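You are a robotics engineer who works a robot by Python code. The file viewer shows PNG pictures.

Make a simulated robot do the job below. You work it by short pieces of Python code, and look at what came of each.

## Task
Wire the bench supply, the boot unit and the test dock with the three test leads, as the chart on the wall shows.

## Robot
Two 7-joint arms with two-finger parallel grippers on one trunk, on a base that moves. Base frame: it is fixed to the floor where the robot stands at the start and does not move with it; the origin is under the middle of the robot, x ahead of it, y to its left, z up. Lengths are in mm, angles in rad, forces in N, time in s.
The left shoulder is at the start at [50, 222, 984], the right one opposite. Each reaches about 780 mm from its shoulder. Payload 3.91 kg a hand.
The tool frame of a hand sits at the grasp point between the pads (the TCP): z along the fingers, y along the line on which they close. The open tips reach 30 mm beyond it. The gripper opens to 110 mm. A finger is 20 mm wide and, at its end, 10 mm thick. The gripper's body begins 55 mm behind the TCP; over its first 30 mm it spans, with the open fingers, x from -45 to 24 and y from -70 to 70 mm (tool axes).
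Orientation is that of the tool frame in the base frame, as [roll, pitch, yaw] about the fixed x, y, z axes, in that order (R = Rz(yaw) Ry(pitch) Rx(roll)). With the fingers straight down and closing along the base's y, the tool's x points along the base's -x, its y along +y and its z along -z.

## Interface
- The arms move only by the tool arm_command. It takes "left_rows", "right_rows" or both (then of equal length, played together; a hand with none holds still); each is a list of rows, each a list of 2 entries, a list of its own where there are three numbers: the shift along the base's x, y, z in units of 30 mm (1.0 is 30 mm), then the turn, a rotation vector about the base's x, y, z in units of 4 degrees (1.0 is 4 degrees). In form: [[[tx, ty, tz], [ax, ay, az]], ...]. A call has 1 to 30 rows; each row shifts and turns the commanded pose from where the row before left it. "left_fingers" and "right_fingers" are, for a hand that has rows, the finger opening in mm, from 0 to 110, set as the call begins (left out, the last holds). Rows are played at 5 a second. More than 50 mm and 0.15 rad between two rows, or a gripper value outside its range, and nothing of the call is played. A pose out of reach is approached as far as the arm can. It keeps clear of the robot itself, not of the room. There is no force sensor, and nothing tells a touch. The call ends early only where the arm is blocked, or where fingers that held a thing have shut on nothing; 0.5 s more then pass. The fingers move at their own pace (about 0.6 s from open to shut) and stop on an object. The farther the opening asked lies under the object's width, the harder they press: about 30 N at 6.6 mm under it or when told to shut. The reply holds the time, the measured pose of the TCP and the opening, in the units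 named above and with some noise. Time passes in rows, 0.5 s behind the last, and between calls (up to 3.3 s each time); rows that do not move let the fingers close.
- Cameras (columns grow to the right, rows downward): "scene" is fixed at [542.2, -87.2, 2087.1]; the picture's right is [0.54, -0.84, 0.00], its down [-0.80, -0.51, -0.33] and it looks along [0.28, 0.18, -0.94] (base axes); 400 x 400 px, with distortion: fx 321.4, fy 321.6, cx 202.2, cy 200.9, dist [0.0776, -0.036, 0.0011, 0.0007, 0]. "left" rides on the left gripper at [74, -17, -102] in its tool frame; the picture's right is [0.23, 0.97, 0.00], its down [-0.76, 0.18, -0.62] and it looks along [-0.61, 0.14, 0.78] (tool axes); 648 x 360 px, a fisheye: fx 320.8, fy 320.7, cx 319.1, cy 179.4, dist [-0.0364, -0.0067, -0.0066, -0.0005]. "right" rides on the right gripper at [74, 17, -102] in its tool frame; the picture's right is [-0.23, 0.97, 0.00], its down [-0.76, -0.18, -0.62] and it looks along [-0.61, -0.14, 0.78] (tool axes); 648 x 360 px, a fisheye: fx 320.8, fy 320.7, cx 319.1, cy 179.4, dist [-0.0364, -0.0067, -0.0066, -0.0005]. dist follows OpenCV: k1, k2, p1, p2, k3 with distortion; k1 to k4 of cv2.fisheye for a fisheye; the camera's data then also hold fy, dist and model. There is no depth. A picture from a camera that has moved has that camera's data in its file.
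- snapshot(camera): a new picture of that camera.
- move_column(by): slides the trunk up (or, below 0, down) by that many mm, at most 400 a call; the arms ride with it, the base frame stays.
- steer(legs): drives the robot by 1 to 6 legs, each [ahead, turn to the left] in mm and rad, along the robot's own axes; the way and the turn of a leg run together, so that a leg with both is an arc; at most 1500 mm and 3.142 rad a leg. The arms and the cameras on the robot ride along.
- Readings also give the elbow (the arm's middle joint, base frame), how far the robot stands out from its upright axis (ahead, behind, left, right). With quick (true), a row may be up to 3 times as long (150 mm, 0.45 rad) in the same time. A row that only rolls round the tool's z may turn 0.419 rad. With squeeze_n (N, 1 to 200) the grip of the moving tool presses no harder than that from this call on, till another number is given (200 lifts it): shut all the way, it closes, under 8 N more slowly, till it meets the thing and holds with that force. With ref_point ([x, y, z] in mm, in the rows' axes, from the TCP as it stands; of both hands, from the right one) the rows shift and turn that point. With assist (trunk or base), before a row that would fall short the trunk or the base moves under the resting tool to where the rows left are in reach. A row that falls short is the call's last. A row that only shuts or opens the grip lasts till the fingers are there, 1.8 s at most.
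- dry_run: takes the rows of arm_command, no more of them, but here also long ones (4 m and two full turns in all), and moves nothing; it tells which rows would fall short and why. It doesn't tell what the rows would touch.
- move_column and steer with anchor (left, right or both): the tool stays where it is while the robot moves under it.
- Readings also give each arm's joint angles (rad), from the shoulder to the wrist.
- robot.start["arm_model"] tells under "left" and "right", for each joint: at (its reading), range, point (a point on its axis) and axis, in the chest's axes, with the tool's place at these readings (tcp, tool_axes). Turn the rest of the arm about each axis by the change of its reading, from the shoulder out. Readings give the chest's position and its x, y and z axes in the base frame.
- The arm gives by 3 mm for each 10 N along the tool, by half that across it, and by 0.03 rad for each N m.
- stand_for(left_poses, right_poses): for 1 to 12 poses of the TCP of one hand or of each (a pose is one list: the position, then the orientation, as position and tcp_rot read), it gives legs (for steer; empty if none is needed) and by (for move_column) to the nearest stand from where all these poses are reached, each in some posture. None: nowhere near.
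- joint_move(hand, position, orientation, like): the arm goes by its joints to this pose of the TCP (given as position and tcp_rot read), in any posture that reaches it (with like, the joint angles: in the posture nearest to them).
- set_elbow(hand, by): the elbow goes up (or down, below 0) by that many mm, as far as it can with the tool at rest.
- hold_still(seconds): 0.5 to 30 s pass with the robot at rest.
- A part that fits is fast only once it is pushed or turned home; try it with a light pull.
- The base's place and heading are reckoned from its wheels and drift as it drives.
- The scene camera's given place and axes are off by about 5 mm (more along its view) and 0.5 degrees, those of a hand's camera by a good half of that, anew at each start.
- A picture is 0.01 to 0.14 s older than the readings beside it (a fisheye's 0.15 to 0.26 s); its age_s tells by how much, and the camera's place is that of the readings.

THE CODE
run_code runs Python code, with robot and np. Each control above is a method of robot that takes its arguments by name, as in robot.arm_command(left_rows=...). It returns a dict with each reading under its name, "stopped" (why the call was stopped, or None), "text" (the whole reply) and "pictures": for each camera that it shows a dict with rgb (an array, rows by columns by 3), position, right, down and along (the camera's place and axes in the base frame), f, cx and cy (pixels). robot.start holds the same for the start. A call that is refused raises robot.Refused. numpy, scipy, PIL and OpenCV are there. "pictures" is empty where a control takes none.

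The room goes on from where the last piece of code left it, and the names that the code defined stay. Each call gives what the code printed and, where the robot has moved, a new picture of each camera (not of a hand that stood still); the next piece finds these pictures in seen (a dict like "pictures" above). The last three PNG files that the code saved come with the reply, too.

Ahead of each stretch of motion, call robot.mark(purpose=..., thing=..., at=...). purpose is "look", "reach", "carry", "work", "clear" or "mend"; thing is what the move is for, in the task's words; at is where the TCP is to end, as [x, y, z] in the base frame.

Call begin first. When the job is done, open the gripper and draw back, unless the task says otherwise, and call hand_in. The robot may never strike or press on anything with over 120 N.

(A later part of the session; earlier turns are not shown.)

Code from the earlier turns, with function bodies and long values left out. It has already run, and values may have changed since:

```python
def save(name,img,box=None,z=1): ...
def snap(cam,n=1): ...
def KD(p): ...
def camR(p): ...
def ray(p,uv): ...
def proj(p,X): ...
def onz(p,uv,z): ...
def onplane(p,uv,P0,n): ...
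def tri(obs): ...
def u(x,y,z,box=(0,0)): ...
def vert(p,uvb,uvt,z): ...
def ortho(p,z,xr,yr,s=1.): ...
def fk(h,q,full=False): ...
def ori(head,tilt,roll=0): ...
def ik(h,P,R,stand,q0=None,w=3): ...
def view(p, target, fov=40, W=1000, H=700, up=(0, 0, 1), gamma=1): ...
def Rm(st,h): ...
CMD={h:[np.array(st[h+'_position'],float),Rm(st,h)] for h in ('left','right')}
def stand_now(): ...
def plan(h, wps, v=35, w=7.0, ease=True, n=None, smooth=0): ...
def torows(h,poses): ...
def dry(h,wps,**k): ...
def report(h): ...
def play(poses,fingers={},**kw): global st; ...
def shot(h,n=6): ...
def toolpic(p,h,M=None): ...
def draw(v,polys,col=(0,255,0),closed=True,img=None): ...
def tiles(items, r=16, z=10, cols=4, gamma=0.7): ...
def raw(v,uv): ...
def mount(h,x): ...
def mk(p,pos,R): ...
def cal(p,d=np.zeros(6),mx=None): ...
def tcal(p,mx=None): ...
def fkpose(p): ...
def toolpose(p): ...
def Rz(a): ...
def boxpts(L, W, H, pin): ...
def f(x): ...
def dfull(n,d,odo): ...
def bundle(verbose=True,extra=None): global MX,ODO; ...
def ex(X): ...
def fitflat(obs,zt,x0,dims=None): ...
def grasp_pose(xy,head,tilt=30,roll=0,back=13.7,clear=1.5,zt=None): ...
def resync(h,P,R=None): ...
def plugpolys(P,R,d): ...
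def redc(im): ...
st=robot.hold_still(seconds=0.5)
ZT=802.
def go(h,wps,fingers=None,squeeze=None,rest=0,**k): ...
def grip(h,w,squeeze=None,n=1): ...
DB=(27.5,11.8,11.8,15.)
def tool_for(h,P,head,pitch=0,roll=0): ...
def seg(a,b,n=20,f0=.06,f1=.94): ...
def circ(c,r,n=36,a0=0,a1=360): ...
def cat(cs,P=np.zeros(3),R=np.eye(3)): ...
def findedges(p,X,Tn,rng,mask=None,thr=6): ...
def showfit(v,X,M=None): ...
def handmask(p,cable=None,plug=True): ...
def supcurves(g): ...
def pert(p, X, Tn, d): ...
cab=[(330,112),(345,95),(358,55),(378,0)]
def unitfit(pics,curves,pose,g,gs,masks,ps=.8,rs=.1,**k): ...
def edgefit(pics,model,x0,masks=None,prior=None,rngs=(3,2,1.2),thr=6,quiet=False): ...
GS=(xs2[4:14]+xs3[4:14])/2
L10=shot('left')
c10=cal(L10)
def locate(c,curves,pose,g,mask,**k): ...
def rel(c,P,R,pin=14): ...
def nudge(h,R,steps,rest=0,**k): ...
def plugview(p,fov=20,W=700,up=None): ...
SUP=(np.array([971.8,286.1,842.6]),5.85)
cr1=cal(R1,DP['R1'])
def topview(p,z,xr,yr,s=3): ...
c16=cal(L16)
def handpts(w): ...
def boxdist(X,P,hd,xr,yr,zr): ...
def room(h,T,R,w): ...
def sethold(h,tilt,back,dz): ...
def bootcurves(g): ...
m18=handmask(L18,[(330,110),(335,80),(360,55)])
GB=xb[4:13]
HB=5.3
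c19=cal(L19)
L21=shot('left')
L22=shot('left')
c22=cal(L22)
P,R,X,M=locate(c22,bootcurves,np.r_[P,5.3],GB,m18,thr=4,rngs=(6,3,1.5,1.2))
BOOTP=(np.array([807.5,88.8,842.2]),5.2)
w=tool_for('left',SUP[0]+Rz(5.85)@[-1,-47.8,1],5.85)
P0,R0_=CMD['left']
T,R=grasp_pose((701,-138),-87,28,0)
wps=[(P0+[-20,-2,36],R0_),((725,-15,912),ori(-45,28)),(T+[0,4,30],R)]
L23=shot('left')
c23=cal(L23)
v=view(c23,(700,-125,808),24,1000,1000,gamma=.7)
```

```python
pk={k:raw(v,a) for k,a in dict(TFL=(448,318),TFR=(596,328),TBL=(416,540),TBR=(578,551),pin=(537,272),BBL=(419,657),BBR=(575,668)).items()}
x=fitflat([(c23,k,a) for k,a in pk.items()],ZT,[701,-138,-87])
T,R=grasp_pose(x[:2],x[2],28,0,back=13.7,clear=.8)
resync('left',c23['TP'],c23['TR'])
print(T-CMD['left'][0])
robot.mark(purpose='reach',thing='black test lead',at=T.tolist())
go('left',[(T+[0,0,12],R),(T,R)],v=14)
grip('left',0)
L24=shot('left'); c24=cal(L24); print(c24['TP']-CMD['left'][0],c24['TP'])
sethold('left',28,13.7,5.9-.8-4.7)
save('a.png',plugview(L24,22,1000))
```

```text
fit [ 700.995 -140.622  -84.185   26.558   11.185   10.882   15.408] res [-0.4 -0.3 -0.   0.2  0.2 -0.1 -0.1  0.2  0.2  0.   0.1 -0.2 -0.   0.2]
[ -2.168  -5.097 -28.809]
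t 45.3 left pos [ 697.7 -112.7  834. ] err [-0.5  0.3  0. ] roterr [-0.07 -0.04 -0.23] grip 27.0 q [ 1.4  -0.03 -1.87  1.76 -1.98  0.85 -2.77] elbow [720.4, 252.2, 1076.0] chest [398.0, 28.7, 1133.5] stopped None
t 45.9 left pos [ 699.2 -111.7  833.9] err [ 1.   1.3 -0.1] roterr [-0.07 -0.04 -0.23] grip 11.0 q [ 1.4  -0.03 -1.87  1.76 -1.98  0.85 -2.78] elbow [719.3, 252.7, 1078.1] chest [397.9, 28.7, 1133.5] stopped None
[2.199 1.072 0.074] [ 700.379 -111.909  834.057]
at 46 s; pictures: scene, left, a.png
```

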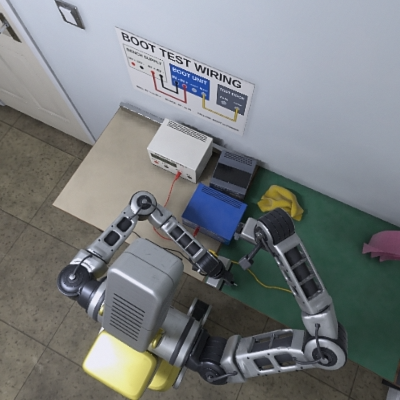

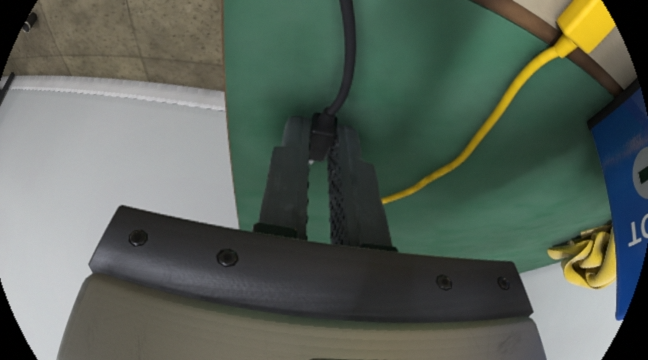

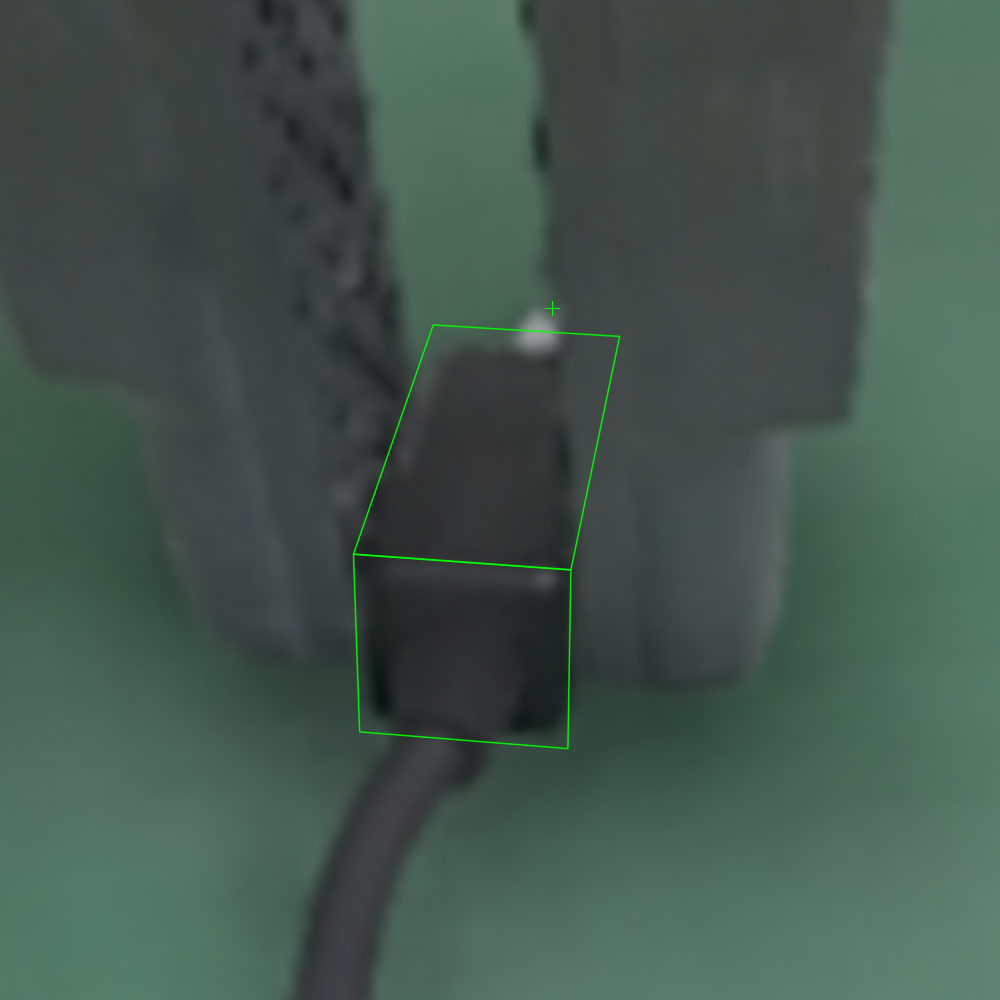

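```python
HB=5.2; SM=BOOTP[0]+Rz(HB)@[0,GB[0],0]
w=tool_for('left',SM+Rz(HB)@[-21.5,0,1.5],HB)
wps=[tool_for('left',(706,-130,848),-82),tool_for('left',(742,0,920),-45),tool_for('left',(772,122,892),0),w]
print([room('left',p,r,11)[0]['boot'] for p,r in plan('left',wps,smooth=1,v=28)])
robot.mark(purpose='carry',thing='black test lead',at=w[0].tolist())
go('left',wps,smooth=1,v=28,rest=2)
L25=shot('left'); c25=cal(L25); print(c25['TP']-CMD['left'][0],c25['TP'])
m25=handmask(L25)
P,R,X,M=locate(c25,bootcurves,np.r_[BOOTP[0],5.2],GB,m25,thr=4,rngs=(6,3,1.5,1.2)); e=rel(c25,P+R@[0,GB[0],0],R)
save('a.png',plugview(L25,22,1000))
save('b.png',showfit(view(c25,P,100,1400,800),X,M))
```

```text
[[71.3, 106.8, 125.0], [68.7, 102.7, 128.9], [73.5, 97.4, 141.0], [79.9, 87.2, 151.8], [88.5, 81.6, 163.0], [98.5, 74.3, 174.2], [107.5, 69.3, 184.0], [111.0, 64.2, 190.2], [109.2, 57.8, 193.0], [106.4, 51.8, 194.4], [103.5, 46.4, 194.5], [100.4, 41.6, 192.8], [96.9, 37.5, 189.1], [85.2, 33.3, 177.6], [63.3, 28.2, 161.8], [51.2, 25.6, 154.0]]
t 49.6 left pos [752.8 131.6 869.8] err [-1.4  0.6  0. ] roterr [-0.04  0.15  0.15] grip 11.0 q [ 1.45  0.51 -1.84  2.26 -2.34  1.52 -1.29] elbow [684.2, 405.9, 1096.8] chest [397.9, 28.7, 1133.5] stopped None
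[-0.673  0.907  0.358] [753.5   131.897 870.147]
unit at [806.73  88.87 842.22] heading 5.65 rot [ 0.01  0.05 -0.  ] n 197
face rel [-21.01   1.03   1.81] tip rel [-7.01  0.95  1.77] yaw,pitch,roll [-0.34  0.17 -0.02]
at 50 s; pictures: scene, left, a.png, b.png
```

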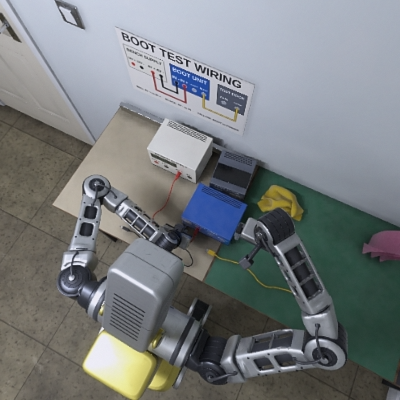

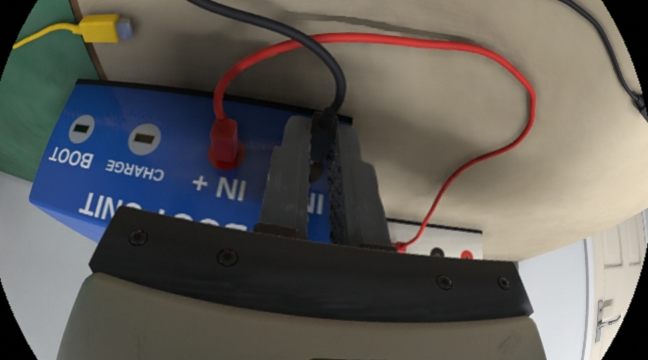

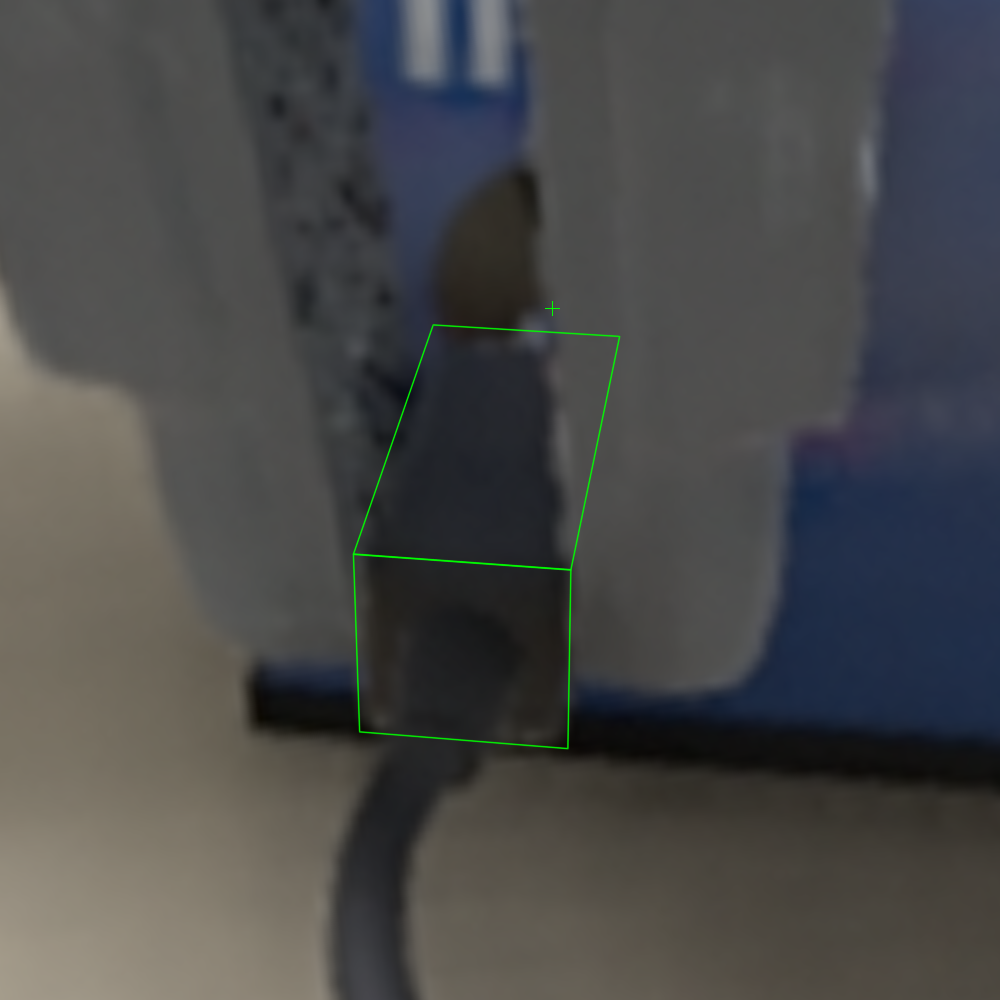

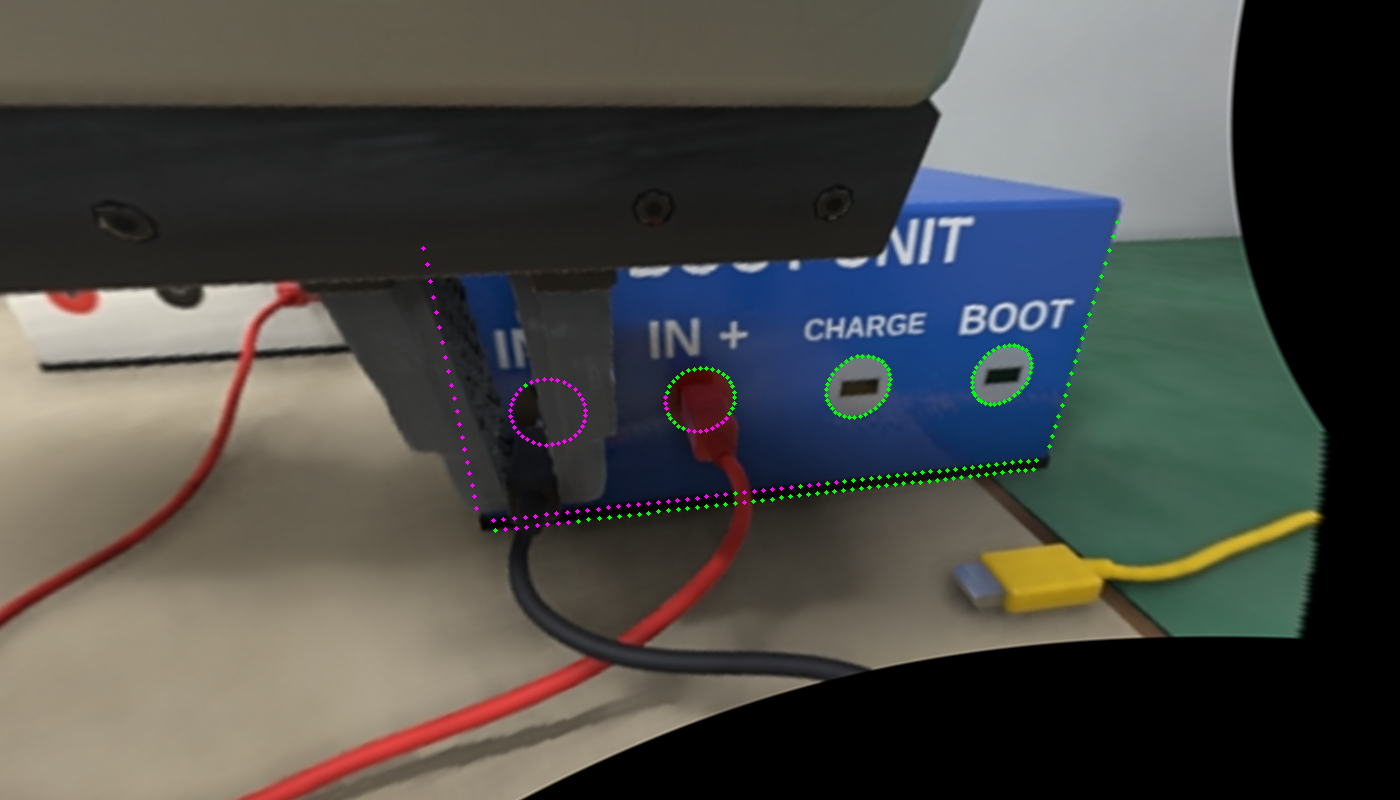

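```python
def ringfit(c,P,R,r=11.,a0=-15,a1=70):
    def model(x,i): return cat([circ((0,x[0],x[1]),r,24,a0,a1)],P,R)
    x,M=edgefit([c],model,[0,0],None,np.array([3,3.]),rngs=(2.5,1.5),thr=2,quiet=True); return x.round(2),int(M[0][2].sum())
for nm,c,cv,pose,g,m,oy,r in [('L10',c10,supcurves,np.r_[SUP[0],5.9],GS,handmask(L10,cab),0,10.9),('L19',c19,bootcurves,np.r_[BOOTP[0],5.2],GB,m18,0,11),('L25',c25,bootcurves,np.r_[BOOTP[0],5.2],GB,m25,GB[0],11)]:
    P,R,X,M=locate(c,cv,pose,g,m,thr=4,rngs=(6,3,1.5,1.2)); print(nm,ringfit(c,P+R@[0,oy,0],R,r))
P,R,X,M=locate(c22,bootcurves,np.r_[BOOTP[0],5.2],GB,m18,thr=4,rngs=(6,3,1.5,1.2))
for oy in GB[:3]: print(oy,ringfit(c22,P+R@[0,oy,0],R,11,0,360))
```

```text
unit at [970.81 286.04 842.49] heading 5.84 rot [0.   0.19 0.  ] n 183
L10 (array([ 0.69, -0.85]), 23)
unit at [807.88  87.5  841.79] heading 5.12 rot [ 0.09 -0.1   0.  ] n 223
L19 (array([0.57, 0.08]), 21)
unit at [806.73  88.87 842.22] heading 5.65 rot [ 0.01  0.05 -0.  ] n 197
L25 (array([-0.73,  0.04]), 24)
unit at [808.9   89.04 841.53] heading 5.14 rot [ 0.14 -0.14  0.  ] n 235
46.849808061948224 (array([0.08, 0.03]), 24)
-53.36956043735792 (array([-0.01,  0.04]), 24)
-106.32774282931719 (array([-0.05,  0.05]), 24)
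at 50 s; pictures: none, as the robot has not moved
```

```python
robot.mark(purpose='work',thing='black test lead',at=(CMD['left'][0]+Rz(HB)@[20,-1.5,-.5]).tolist())
nudge('left',Rz(HB),[(2.5,-1.5,-.5)]+[(s,-1.5,-.5) for s in (5,8,11,14,16)],rest=2)
L26=shot('left'); c26=cal(L26); print(c26['TP']-CMD['left'][0],c26['TP'])
P,R,X,M=locate(c26,bootcurves,np.r_[BOOTP[0],5.2],GB,m25,thr=4,rngs=(6,3,1.5,1.2)); e=rel(c26,P+R@[0,GB[0],0],R)
save('a.png',np.hstack([plugview(L25,22),plugview(L26,22)]))
```

```text
t 51.4 left pos [767.4 131.1 870.2] err [-2.8  0.2  0.9] roterr [0.21 0.29 0.34] grip 10.9 q [ 1.45  0.5  -1.83  2.2  -2.32  1.49 -1.33] elbow [684.5, 403.9, 1097.6] chest [397.6, 28.7, 1133.9] stopped None
[-1.68   0.275  1.297] [768.563 131.222 870.585]
unit at [807.29  88.98 843.05] heading 5.61 rot [ 0.    0.01 -0.  ] n 185
face rel [-6.75 -0.97  1.33] tip rel [ 7.25 -0.99  1.27] yaw,pitch,roll [-0.09  0.27  0.23]
at 51 s; pictures: scene, left, a.png
```

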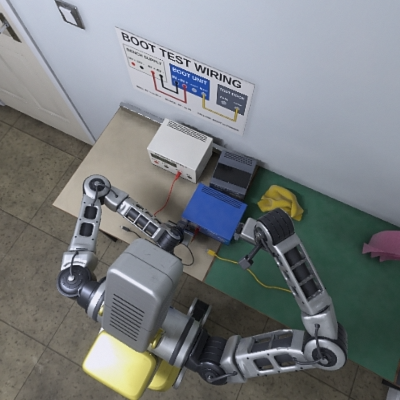

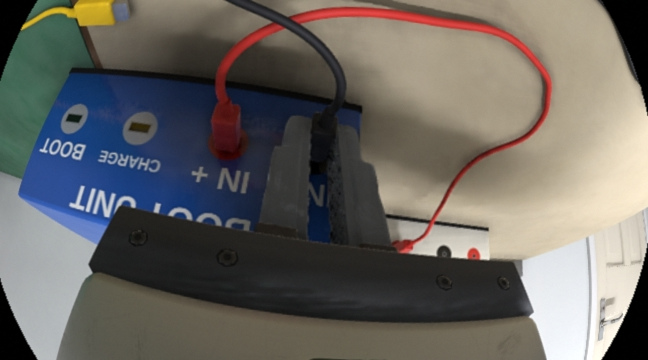

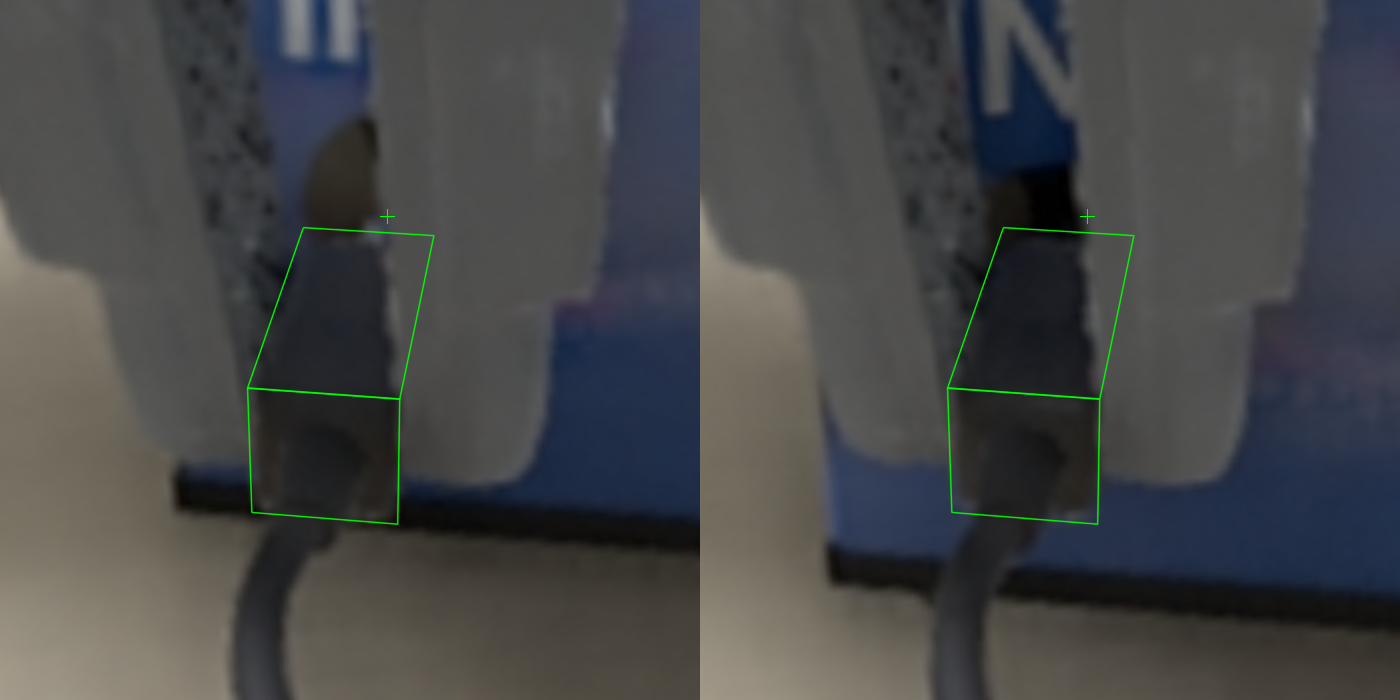

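```python
nudge('left',Rz(HB),[(s,-.3,0) for s in (3,6,8.5,10.3)],rest=2)
L27=shot('left'); c27=cal(L27); print(c27['TP']-CMD['left'][0],c27['TP'])
P,R,X,M=locate(c27,bootcurves,np.r_[BOOTP[0],5.2],GB,m25,thr=4,rngs=(6,3,1.5,1.2)); e=rel(c27,P+R@[0,GB[0],0],R)
save('a.png',np.hstack([plugview(L26,22),plugview(L27,22)]))
```

```text
t 52.7 left pos [774.  132.4 870.3] err [-6.5  0.8  1. ] roterr [0.27 0.75 0.05] grip 10.9 q [ 1.46  0.5  -1.82  2.18 -2.3   1.47 -1.36] elbow [683.5, 405.1, 1097.8] chest [396.9, 30.1, 1134.4] stopped None
[-5.992  0.45   1.504] [774.535 132.031 870.793]
unit at [808.17  88.99 842.49] heading 5.45 rot [ 0.06 -0.01 -0.  ] n 198
face rel [-1.95 -0.73  1.91] tip rel [12.04 -0.76  1.73] yaw,pitch,roll [-0.12  0.72  0.37]
at 53 s; pictures: scene, left, a.png
```

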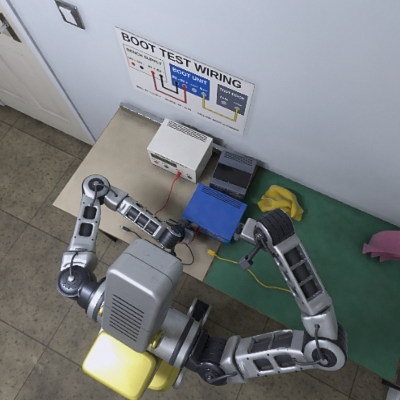

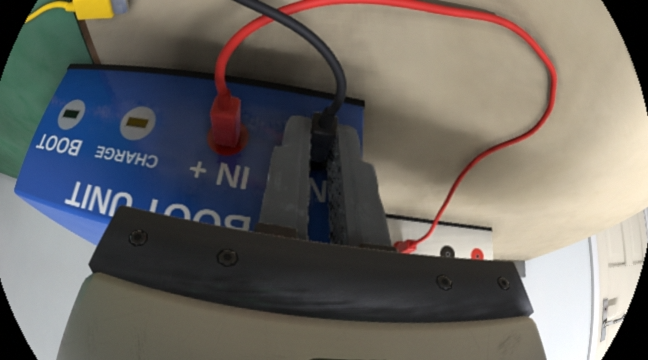

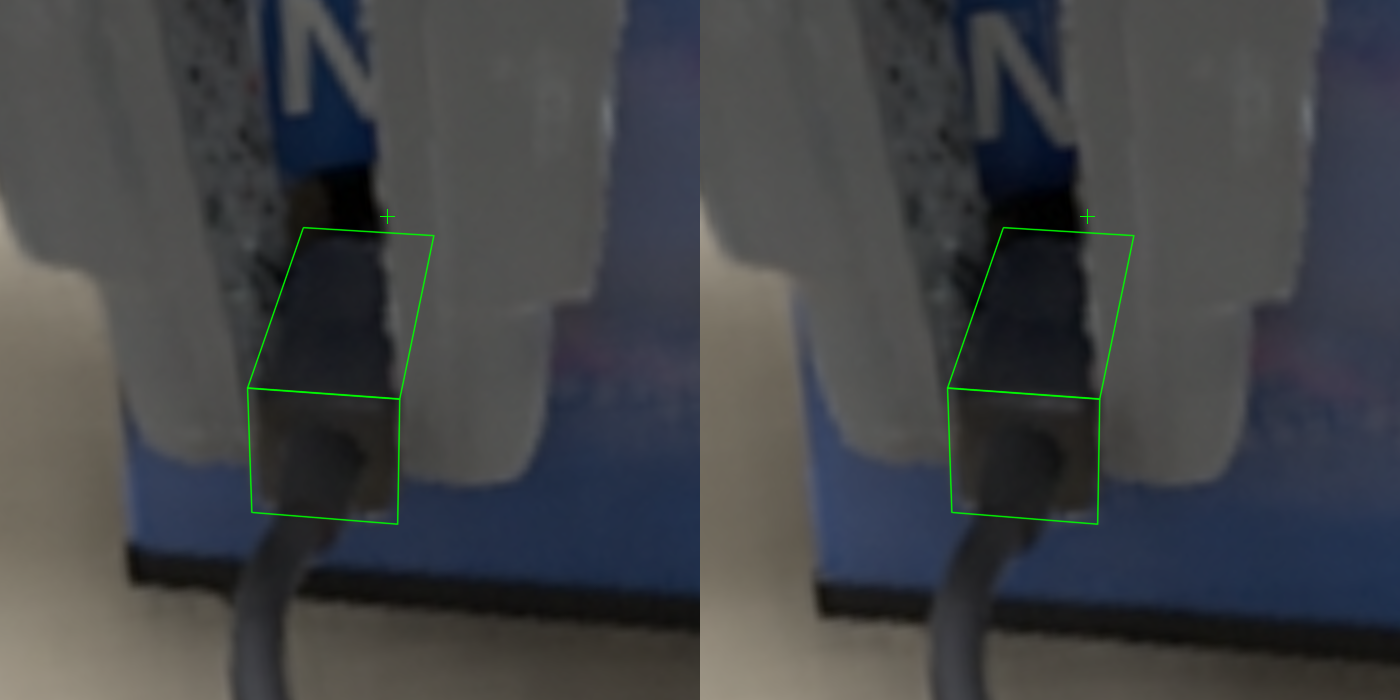

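```python
nudge('left',Rz(HB),[(-4,0,0),(-7.2,0,0),(-8.7,0,0)],rest=2)
L28=shot('left'); c28=cal(L28); print(c28['TP']-CMD['left'][0],c28['TP'])
P,R,X,M=locate(c28,bootcurves,np.r_[BOOTP[0],5.2],GB,m25,thr=4,rngs=(6,3,1.5,1.2)); e=rel(c28,P+R@[0,GB[0],0],R)
save('a.png',np.hstack([plugview(L27,22),plugview(L28,22)]))
S4=snap('scene',6); save('b.png',topview(S4,808,(560,1000),(-200,500),2))
```

```text
t 53.8 left pos [773.7 132.3 869.9] err [1.8 1.5 0.6] roterr [0.27 0.12 0.43] grip 10.9 q [ 1.45  0.5  -1.82  2.19 -2.32  1.48 -1.34] elbow [685.8, 404.4, 1096.2] chest [398.5, 29.7, 1133.4] stopped None
[2.597 1.583 1.168] [774.46  132.375 870.456]
unit at [808.5   89.47 842.53] heading 5.48 rot [ 0.02 -0.07 -0.  ] n 202
face rel [-2.03 -0.73  1.82] tip rel [11.97 -0.7   1.82] yaw,pitch,roll [ 0.12 -0.02  0.24]
at 54 s; pictures: scene, a.png, b.png
```

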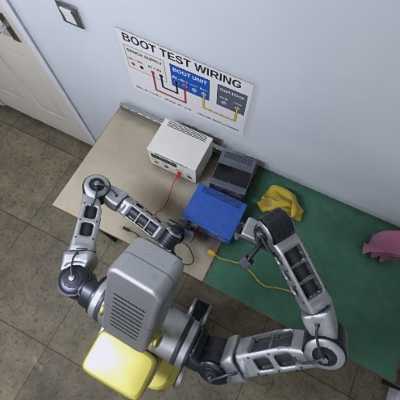

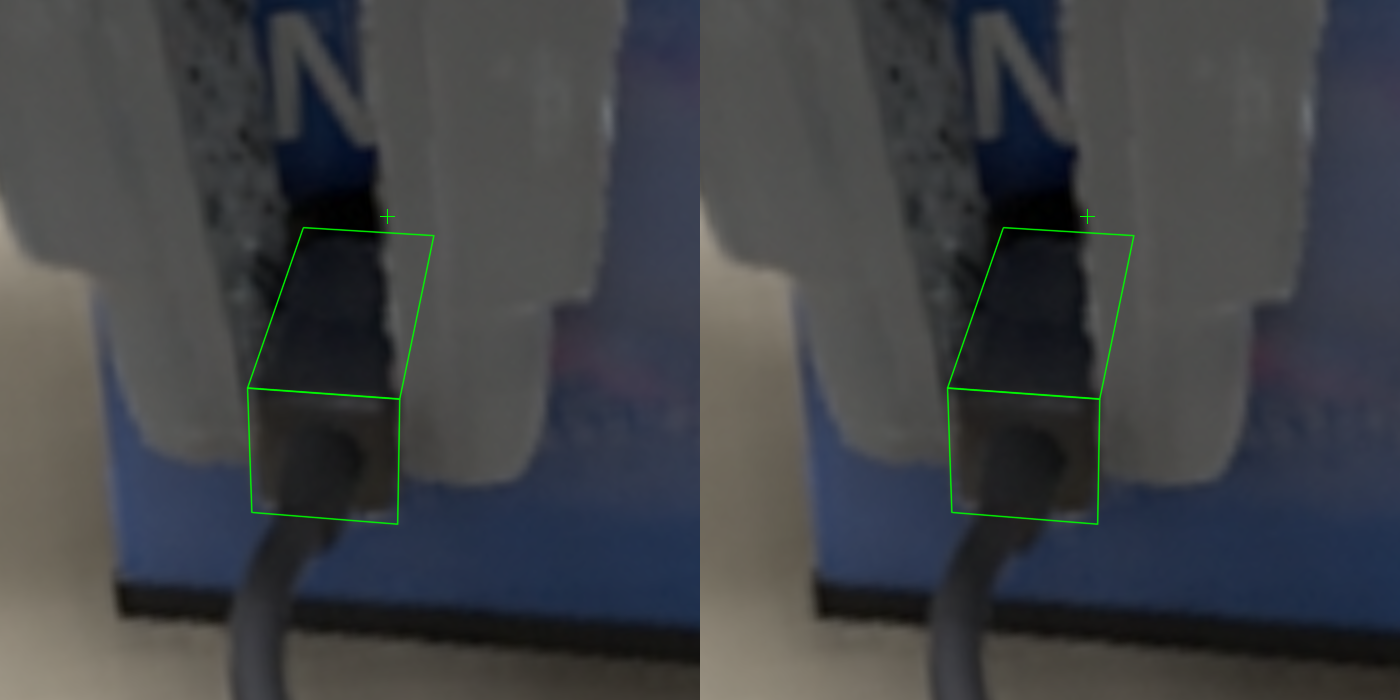

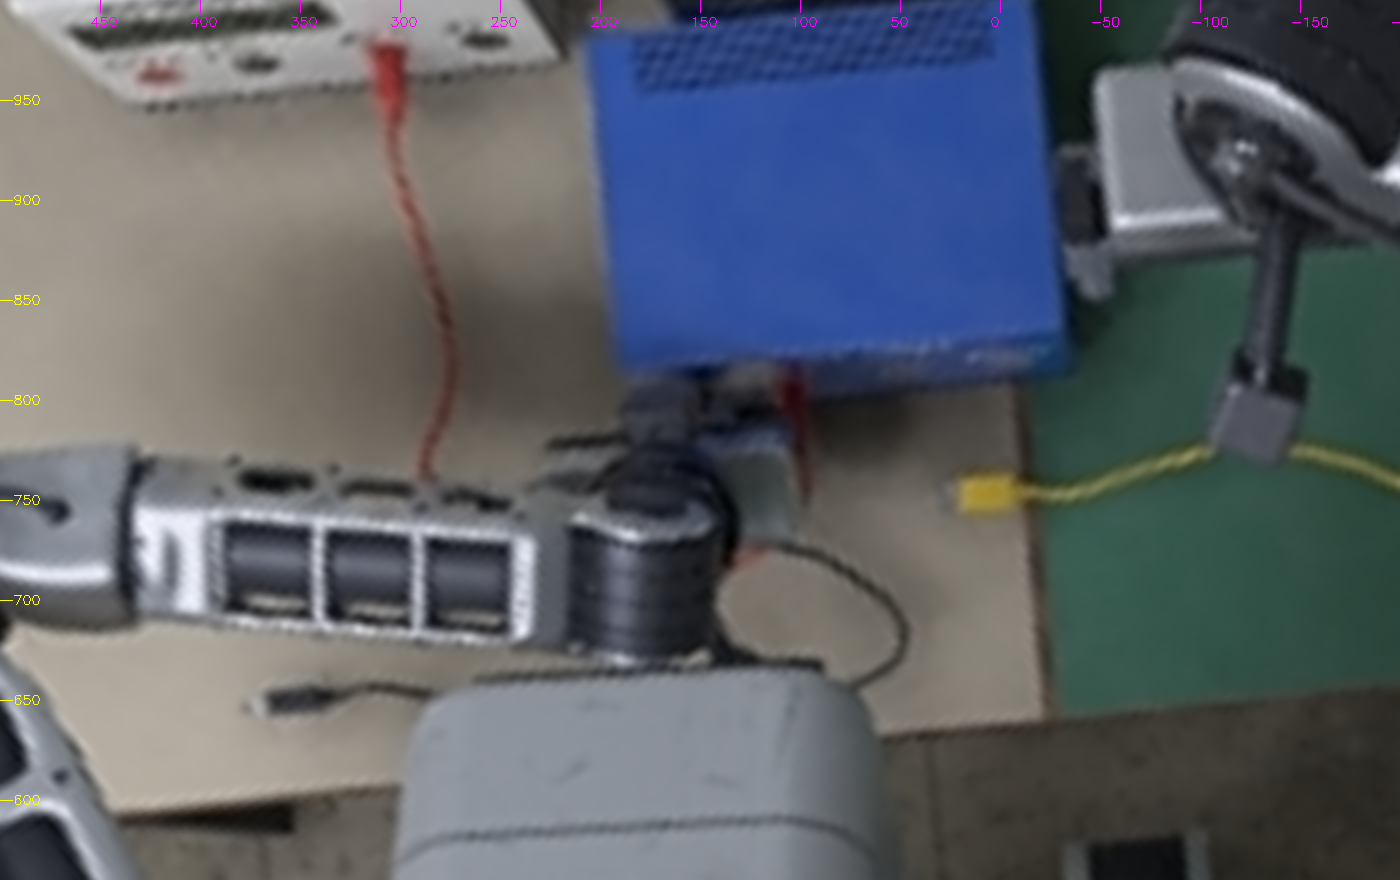

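```python
T,R=grasp_pose((655,357),95,27,0)
P0,R0_=CMD['left']
wps=[(P0+[-16,0,34],R0_),((700,235,903),ori(50,27)),(T+[0,-4,30],R)]
dry('left',wps+[(T,R)])
q=st['left_joint angles']
for p,r in plan('left',wps,smooth=.8,v=30)[::2]:
    q,e,m,el=ik('left',p,r,stand_now(),q); print(q.round(2),round(e,1),round(m,2),room('left',p,r,27)[0]['boot'])
```

```text
every row is in reach
[ 1.63  0.47 -1.95  2.23 -2.24  1.4  -1.24] 0.1 0.28 [55.3, 13.9, 147.0]
[ 1.74  0.47 -1.98  2.32 -2.14  1.44 -1.06] 0.1 0.19 [79.1, 29.1, 167.5]
[ 1.79  0.5  -2.04  2.37 -2.08  1.49 -0.84] 0.1 0.14 [79.5, 39.9, 166.6]
[ 1.82  0.55 -2.08  2.41 -2.01  1.53 -0.64] 0.1 0.1 [81.8, 67.4, 160.8]
[ 1.83  0.61 -2.11  2.43 -1.96  1.58 -0.48] 0.1 0.08 [90.7, 98.8, 150.0]
[ 1.79  0.69 -2.13  2.43 -1.94  1.62 -0.33] 0.1 0.09 [95.7, 121.7, 132.1]
[ 1.73  0.79 -2.13  2.41 -1.93  1.66 -0.21] 0.1 0.1 [111.4, 141.8, 115.6]
[ 1.66  0.91 -2.09  2.38 -1.93  1.69 -0.11] 0.1 0.13 [131.9, 166.7, 98.2]
at 54 s; pictures: scene
```

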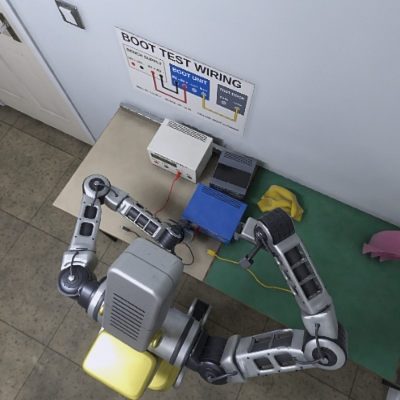

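```python
wps=[(P0+[-16,0,32],R0_),((715,240,895),ori(50,26)),(T+[0,-4,30],R)]
robot.mark(purpose='clear',thing='black test lead',at=wps[0][0].tolist())
grip('left',27)
robot.mark(purpose='reach',thing='black test lead',at=T.tolist())
go('left',wps,smooth=.8,rest=2,v=30)
L29=shot('left'); c29=cal(L29); print(c29['TP']-CMD['left'][0])
v=view(c29,(656,343,808),24,1000,1000,gamma=.7); save('a.png',draw(v,plugpolys(np.array([655,357,808]),Rz(95),DB)))
```

```text
t 54.4 left pos [772.3 129.9 870.5] err [ 0.4 -0.9  1.2] roterr [ 0.27  0.12 -0.15] grip 26.7 q [ 1.46  0.5  -1.83  2.19 -2.32  1.48 -1.35] elbow [685.8, 404.4, 1096.2] chest [398.5, 29.5, 1133.4] stopped None
t 58.2 left pos [658.6 324.1 865.3] err [ 1.2 -1.7  0.5] roterr [-0.17 -0.15  0.14] grip 26.7 q [ 1.49  0.97 -1.91  2.37 -1.96  1.79 -0.12] elbow [589.0, 506.9, 1111.4] chest [398.5, 29.5, 1133.0] stopped None
[ 2.085 -1.691  0.208]
at 58 s; pictures: scene, left, a.png
```

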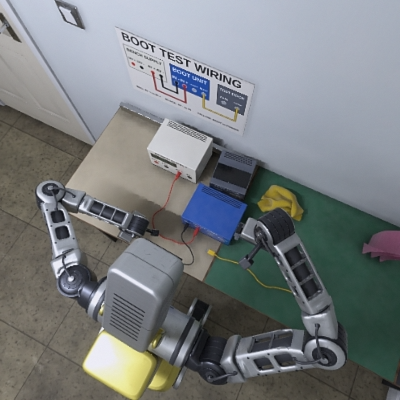

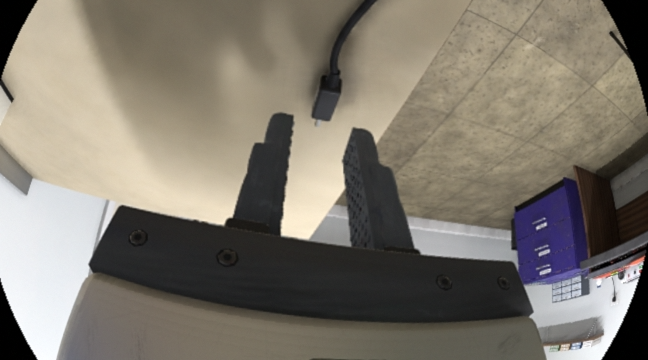

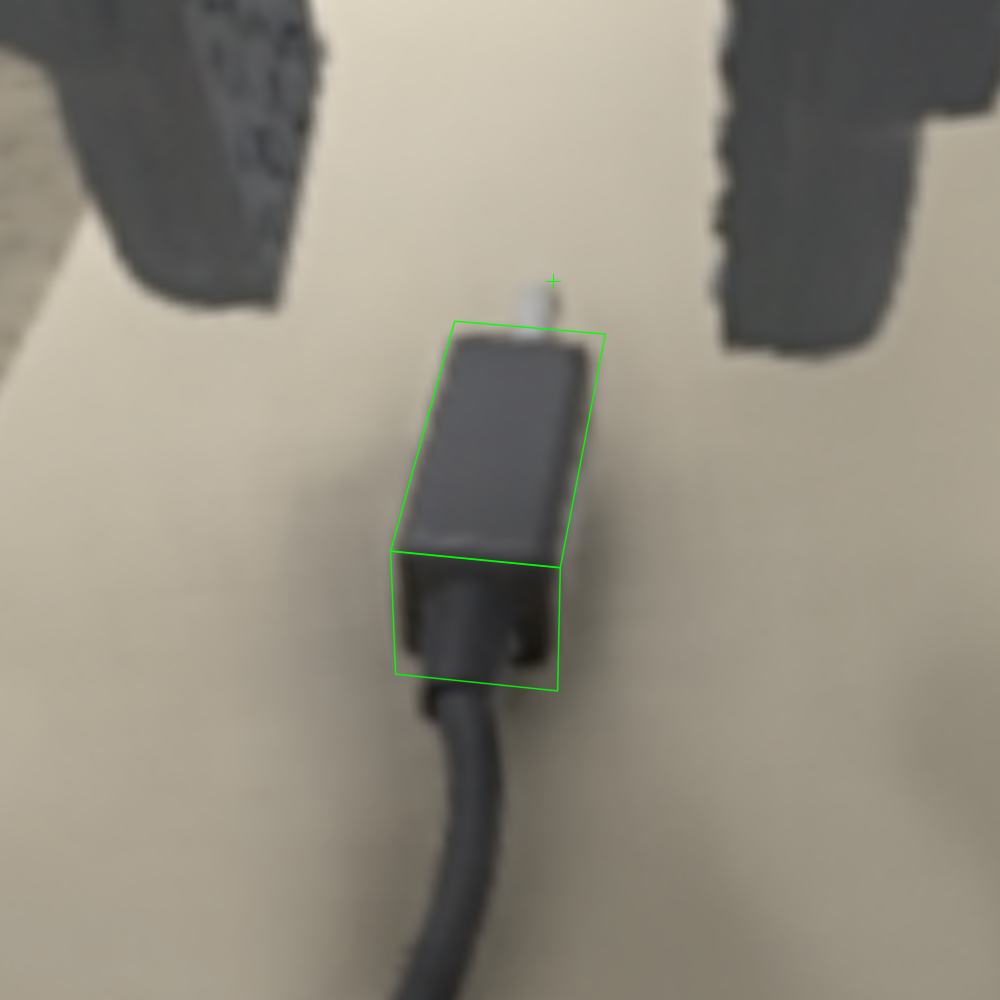

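```python
pk={k:raw(v,a) for k,a in dict(TFL=(451,333),TFR=(593,344),TBL=(396,548),TBR=(553,562),pin=(543,281),BBL=(400,657),BBR=(550,671)).items()}
x=fitflat([(c29,k,a) for k,a in pk.items()],ZT,[655,357,95])
T,R=grasp_pose(x[:2],x[2],26,0,back=13.3,clear=.9)
resync('left',c29['TP'],c29['TR'])
print(T-CMD['left'][0])
robot.mark(purpose='reach',thing='black test lead',at=T.tolist())
go('left',[(T+[0,0,12],R),(T,R)],v=14)
grip('left',0)
L30=shot('left'); c30=cal(L30); print(c30['TP']-CMD['left'][0],c30['TP'])
sethold('left',26,13.3,5.9-.9-4.4)
save('a.png',plugview(L30,22,1000))
S4m=SUP[0]+Rz(SUP[1])@[0,-GS[0],0]
w=tool_for('left',S4m+Rz(SUP[1])@[-21.5,0,1],SUP[1])
wps=[tool_for('left',(660,355,848),92),tool_for('left',(775,305,895),45),tool_for('left',(895,245,878),8),w]
print([room('left',p,r,11)[0]['boot'] for p,r in plan('left',wps,smooth=1,v=28)])
print(room('left',*tool_for('left',S4m+Rz(SUP[1])@[-1,0,1],SUP[1]),27))
```

```text
fit [654.293 357.27   95.733  25.889  11.076  10.518  15.582] res [ 0.   0.   0.2  0.   0.  -0.   0.  -0.  -0.1 -0.   0.   0.  -0.1 -0. ]
[ -2.531   6.857 -30.731]
t 59.4 left pos [654.9 331.8 834.7] err [-2.   0.8  0.5] roterr [ 0.23  0.16 -0.12] grip 26.7 q [ 1.42  1.   -1.96  2.33 -2.06  1.72 -0.14] elbow [580.2, 510.0, 1098.2] chest [398.5, 29.5, 1133.0] stopped None
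t 60.0 left pos [654.9 331.8 834.9] err [-2.   0.8  0.7] roterr [ 0.23  0.16 -0.12] grip 11.1 q [ 1.42  1.   -1.96  2.33 -2.06  1.72 -0.14] elbow [580.2, 510.0, 1098.2] chest [398.5, 29.5, 1133.0] stopped None
[-1.468  1.339  0.585] [655.467 332.29  834.832]
[[136.2, 181.5, 95.2], [137.2, 175.7, 97.5], [131.0, 166.9, 105.1], [120.4, 155.7, 109.5], [109.9, 145.7, 109.7], [100.9, 135.9, 111.2], [94.1, 126.2, 113.5], [89.0, 116.4, 115.6], [82.0, 104.7, 113.5], [72.1, 92.4, 106.0], [62.9, 81.5, 96.2], [56.0, 71.1, 86.1], [50.1, 61.0, 76.0], [42.7, 52.4, 64.6], [30.4, 45.5, 45.3], [15.9, 40.1, 31.5], [8.6, 37.6, 25.8]]
({'boot': [8.6, 29.7, 25.8], 'sup': [10.2, 5.3, 124.2]}, 'lowest', 36.6)
at 60 s; pictures: scene, left, a.png
```

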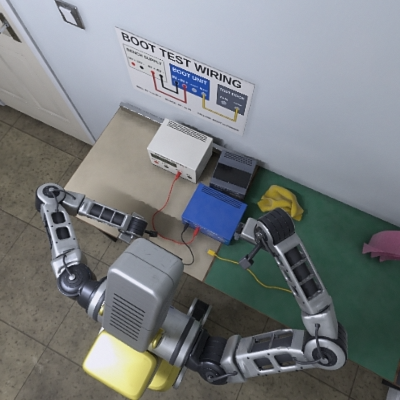

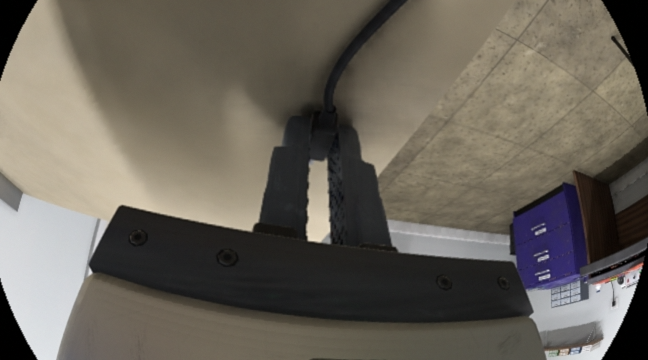

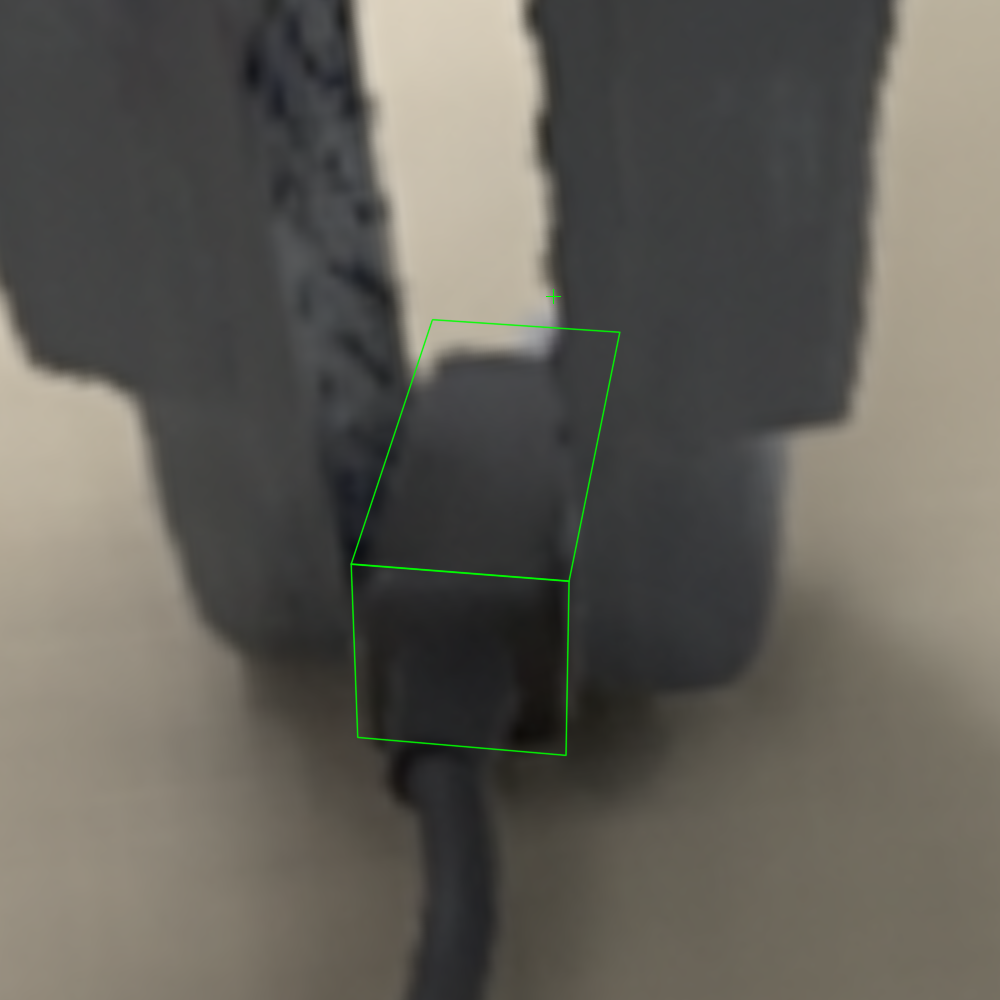

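```python
sethold('left',26,13.3,0.0)
w=tool_for('left',S4m+Rz(SUP[1])@[-21.5,0,2],SUP[1])
wps[-1]=w
robot.mark(purpose='carry',thing='black test lead',at=w[0].tolist())
go('left',wps,smooth=1,v=28,rest=2)
L31=shot('left'); c31=cal(L31); print(c31['TP']-CMD['left'][0],c31['TP'])
m31=handmask(L31)
P,R,X,M=locate(c31,supcurves,np.r_[SUP[0],SUP[1]],GS,m31,rngs=(7,3,1.5,1.2)); e=rel(c31,P+R@[0,-GS[0],0],R); print(ringfit(c31,P+R@[0,-GS[0],0],R,10.9))
save('a.png',plugview(L31,22,1000))
save('b.png',showfit(view(c31,P,100,1400,800),X,M))
```

```text
t 64.0 left pos [927.8 231.8 871.8] err [-1.2 -1.8  0.2] roterr [ 0.29 -0.04 -0.12] grip 11.1 q [ 1.58  0.62 -1.88  1.65 -2.04  1.08 -1.92] elbow [667.9, 430.9, 1128.4] chest [398.4, 29.5, 1133.1] stopped None
[-1.023 -1.368  0.631] [927.955 232.223 872.194]
unit at [970.56 286.12 843.17] heading 5.77 rot [-0.02  0.2  -0.  ] n 148
face rel [-21.32  -1.35   2.16] tip rel [-7.32 -1.36  2.13] yaw,pitch,roll [-0.03  0.13  0.28]
(array([ 0.11, -0.18]), 21)
at 64 s; pictures: scene, left, a.png, b.png
```

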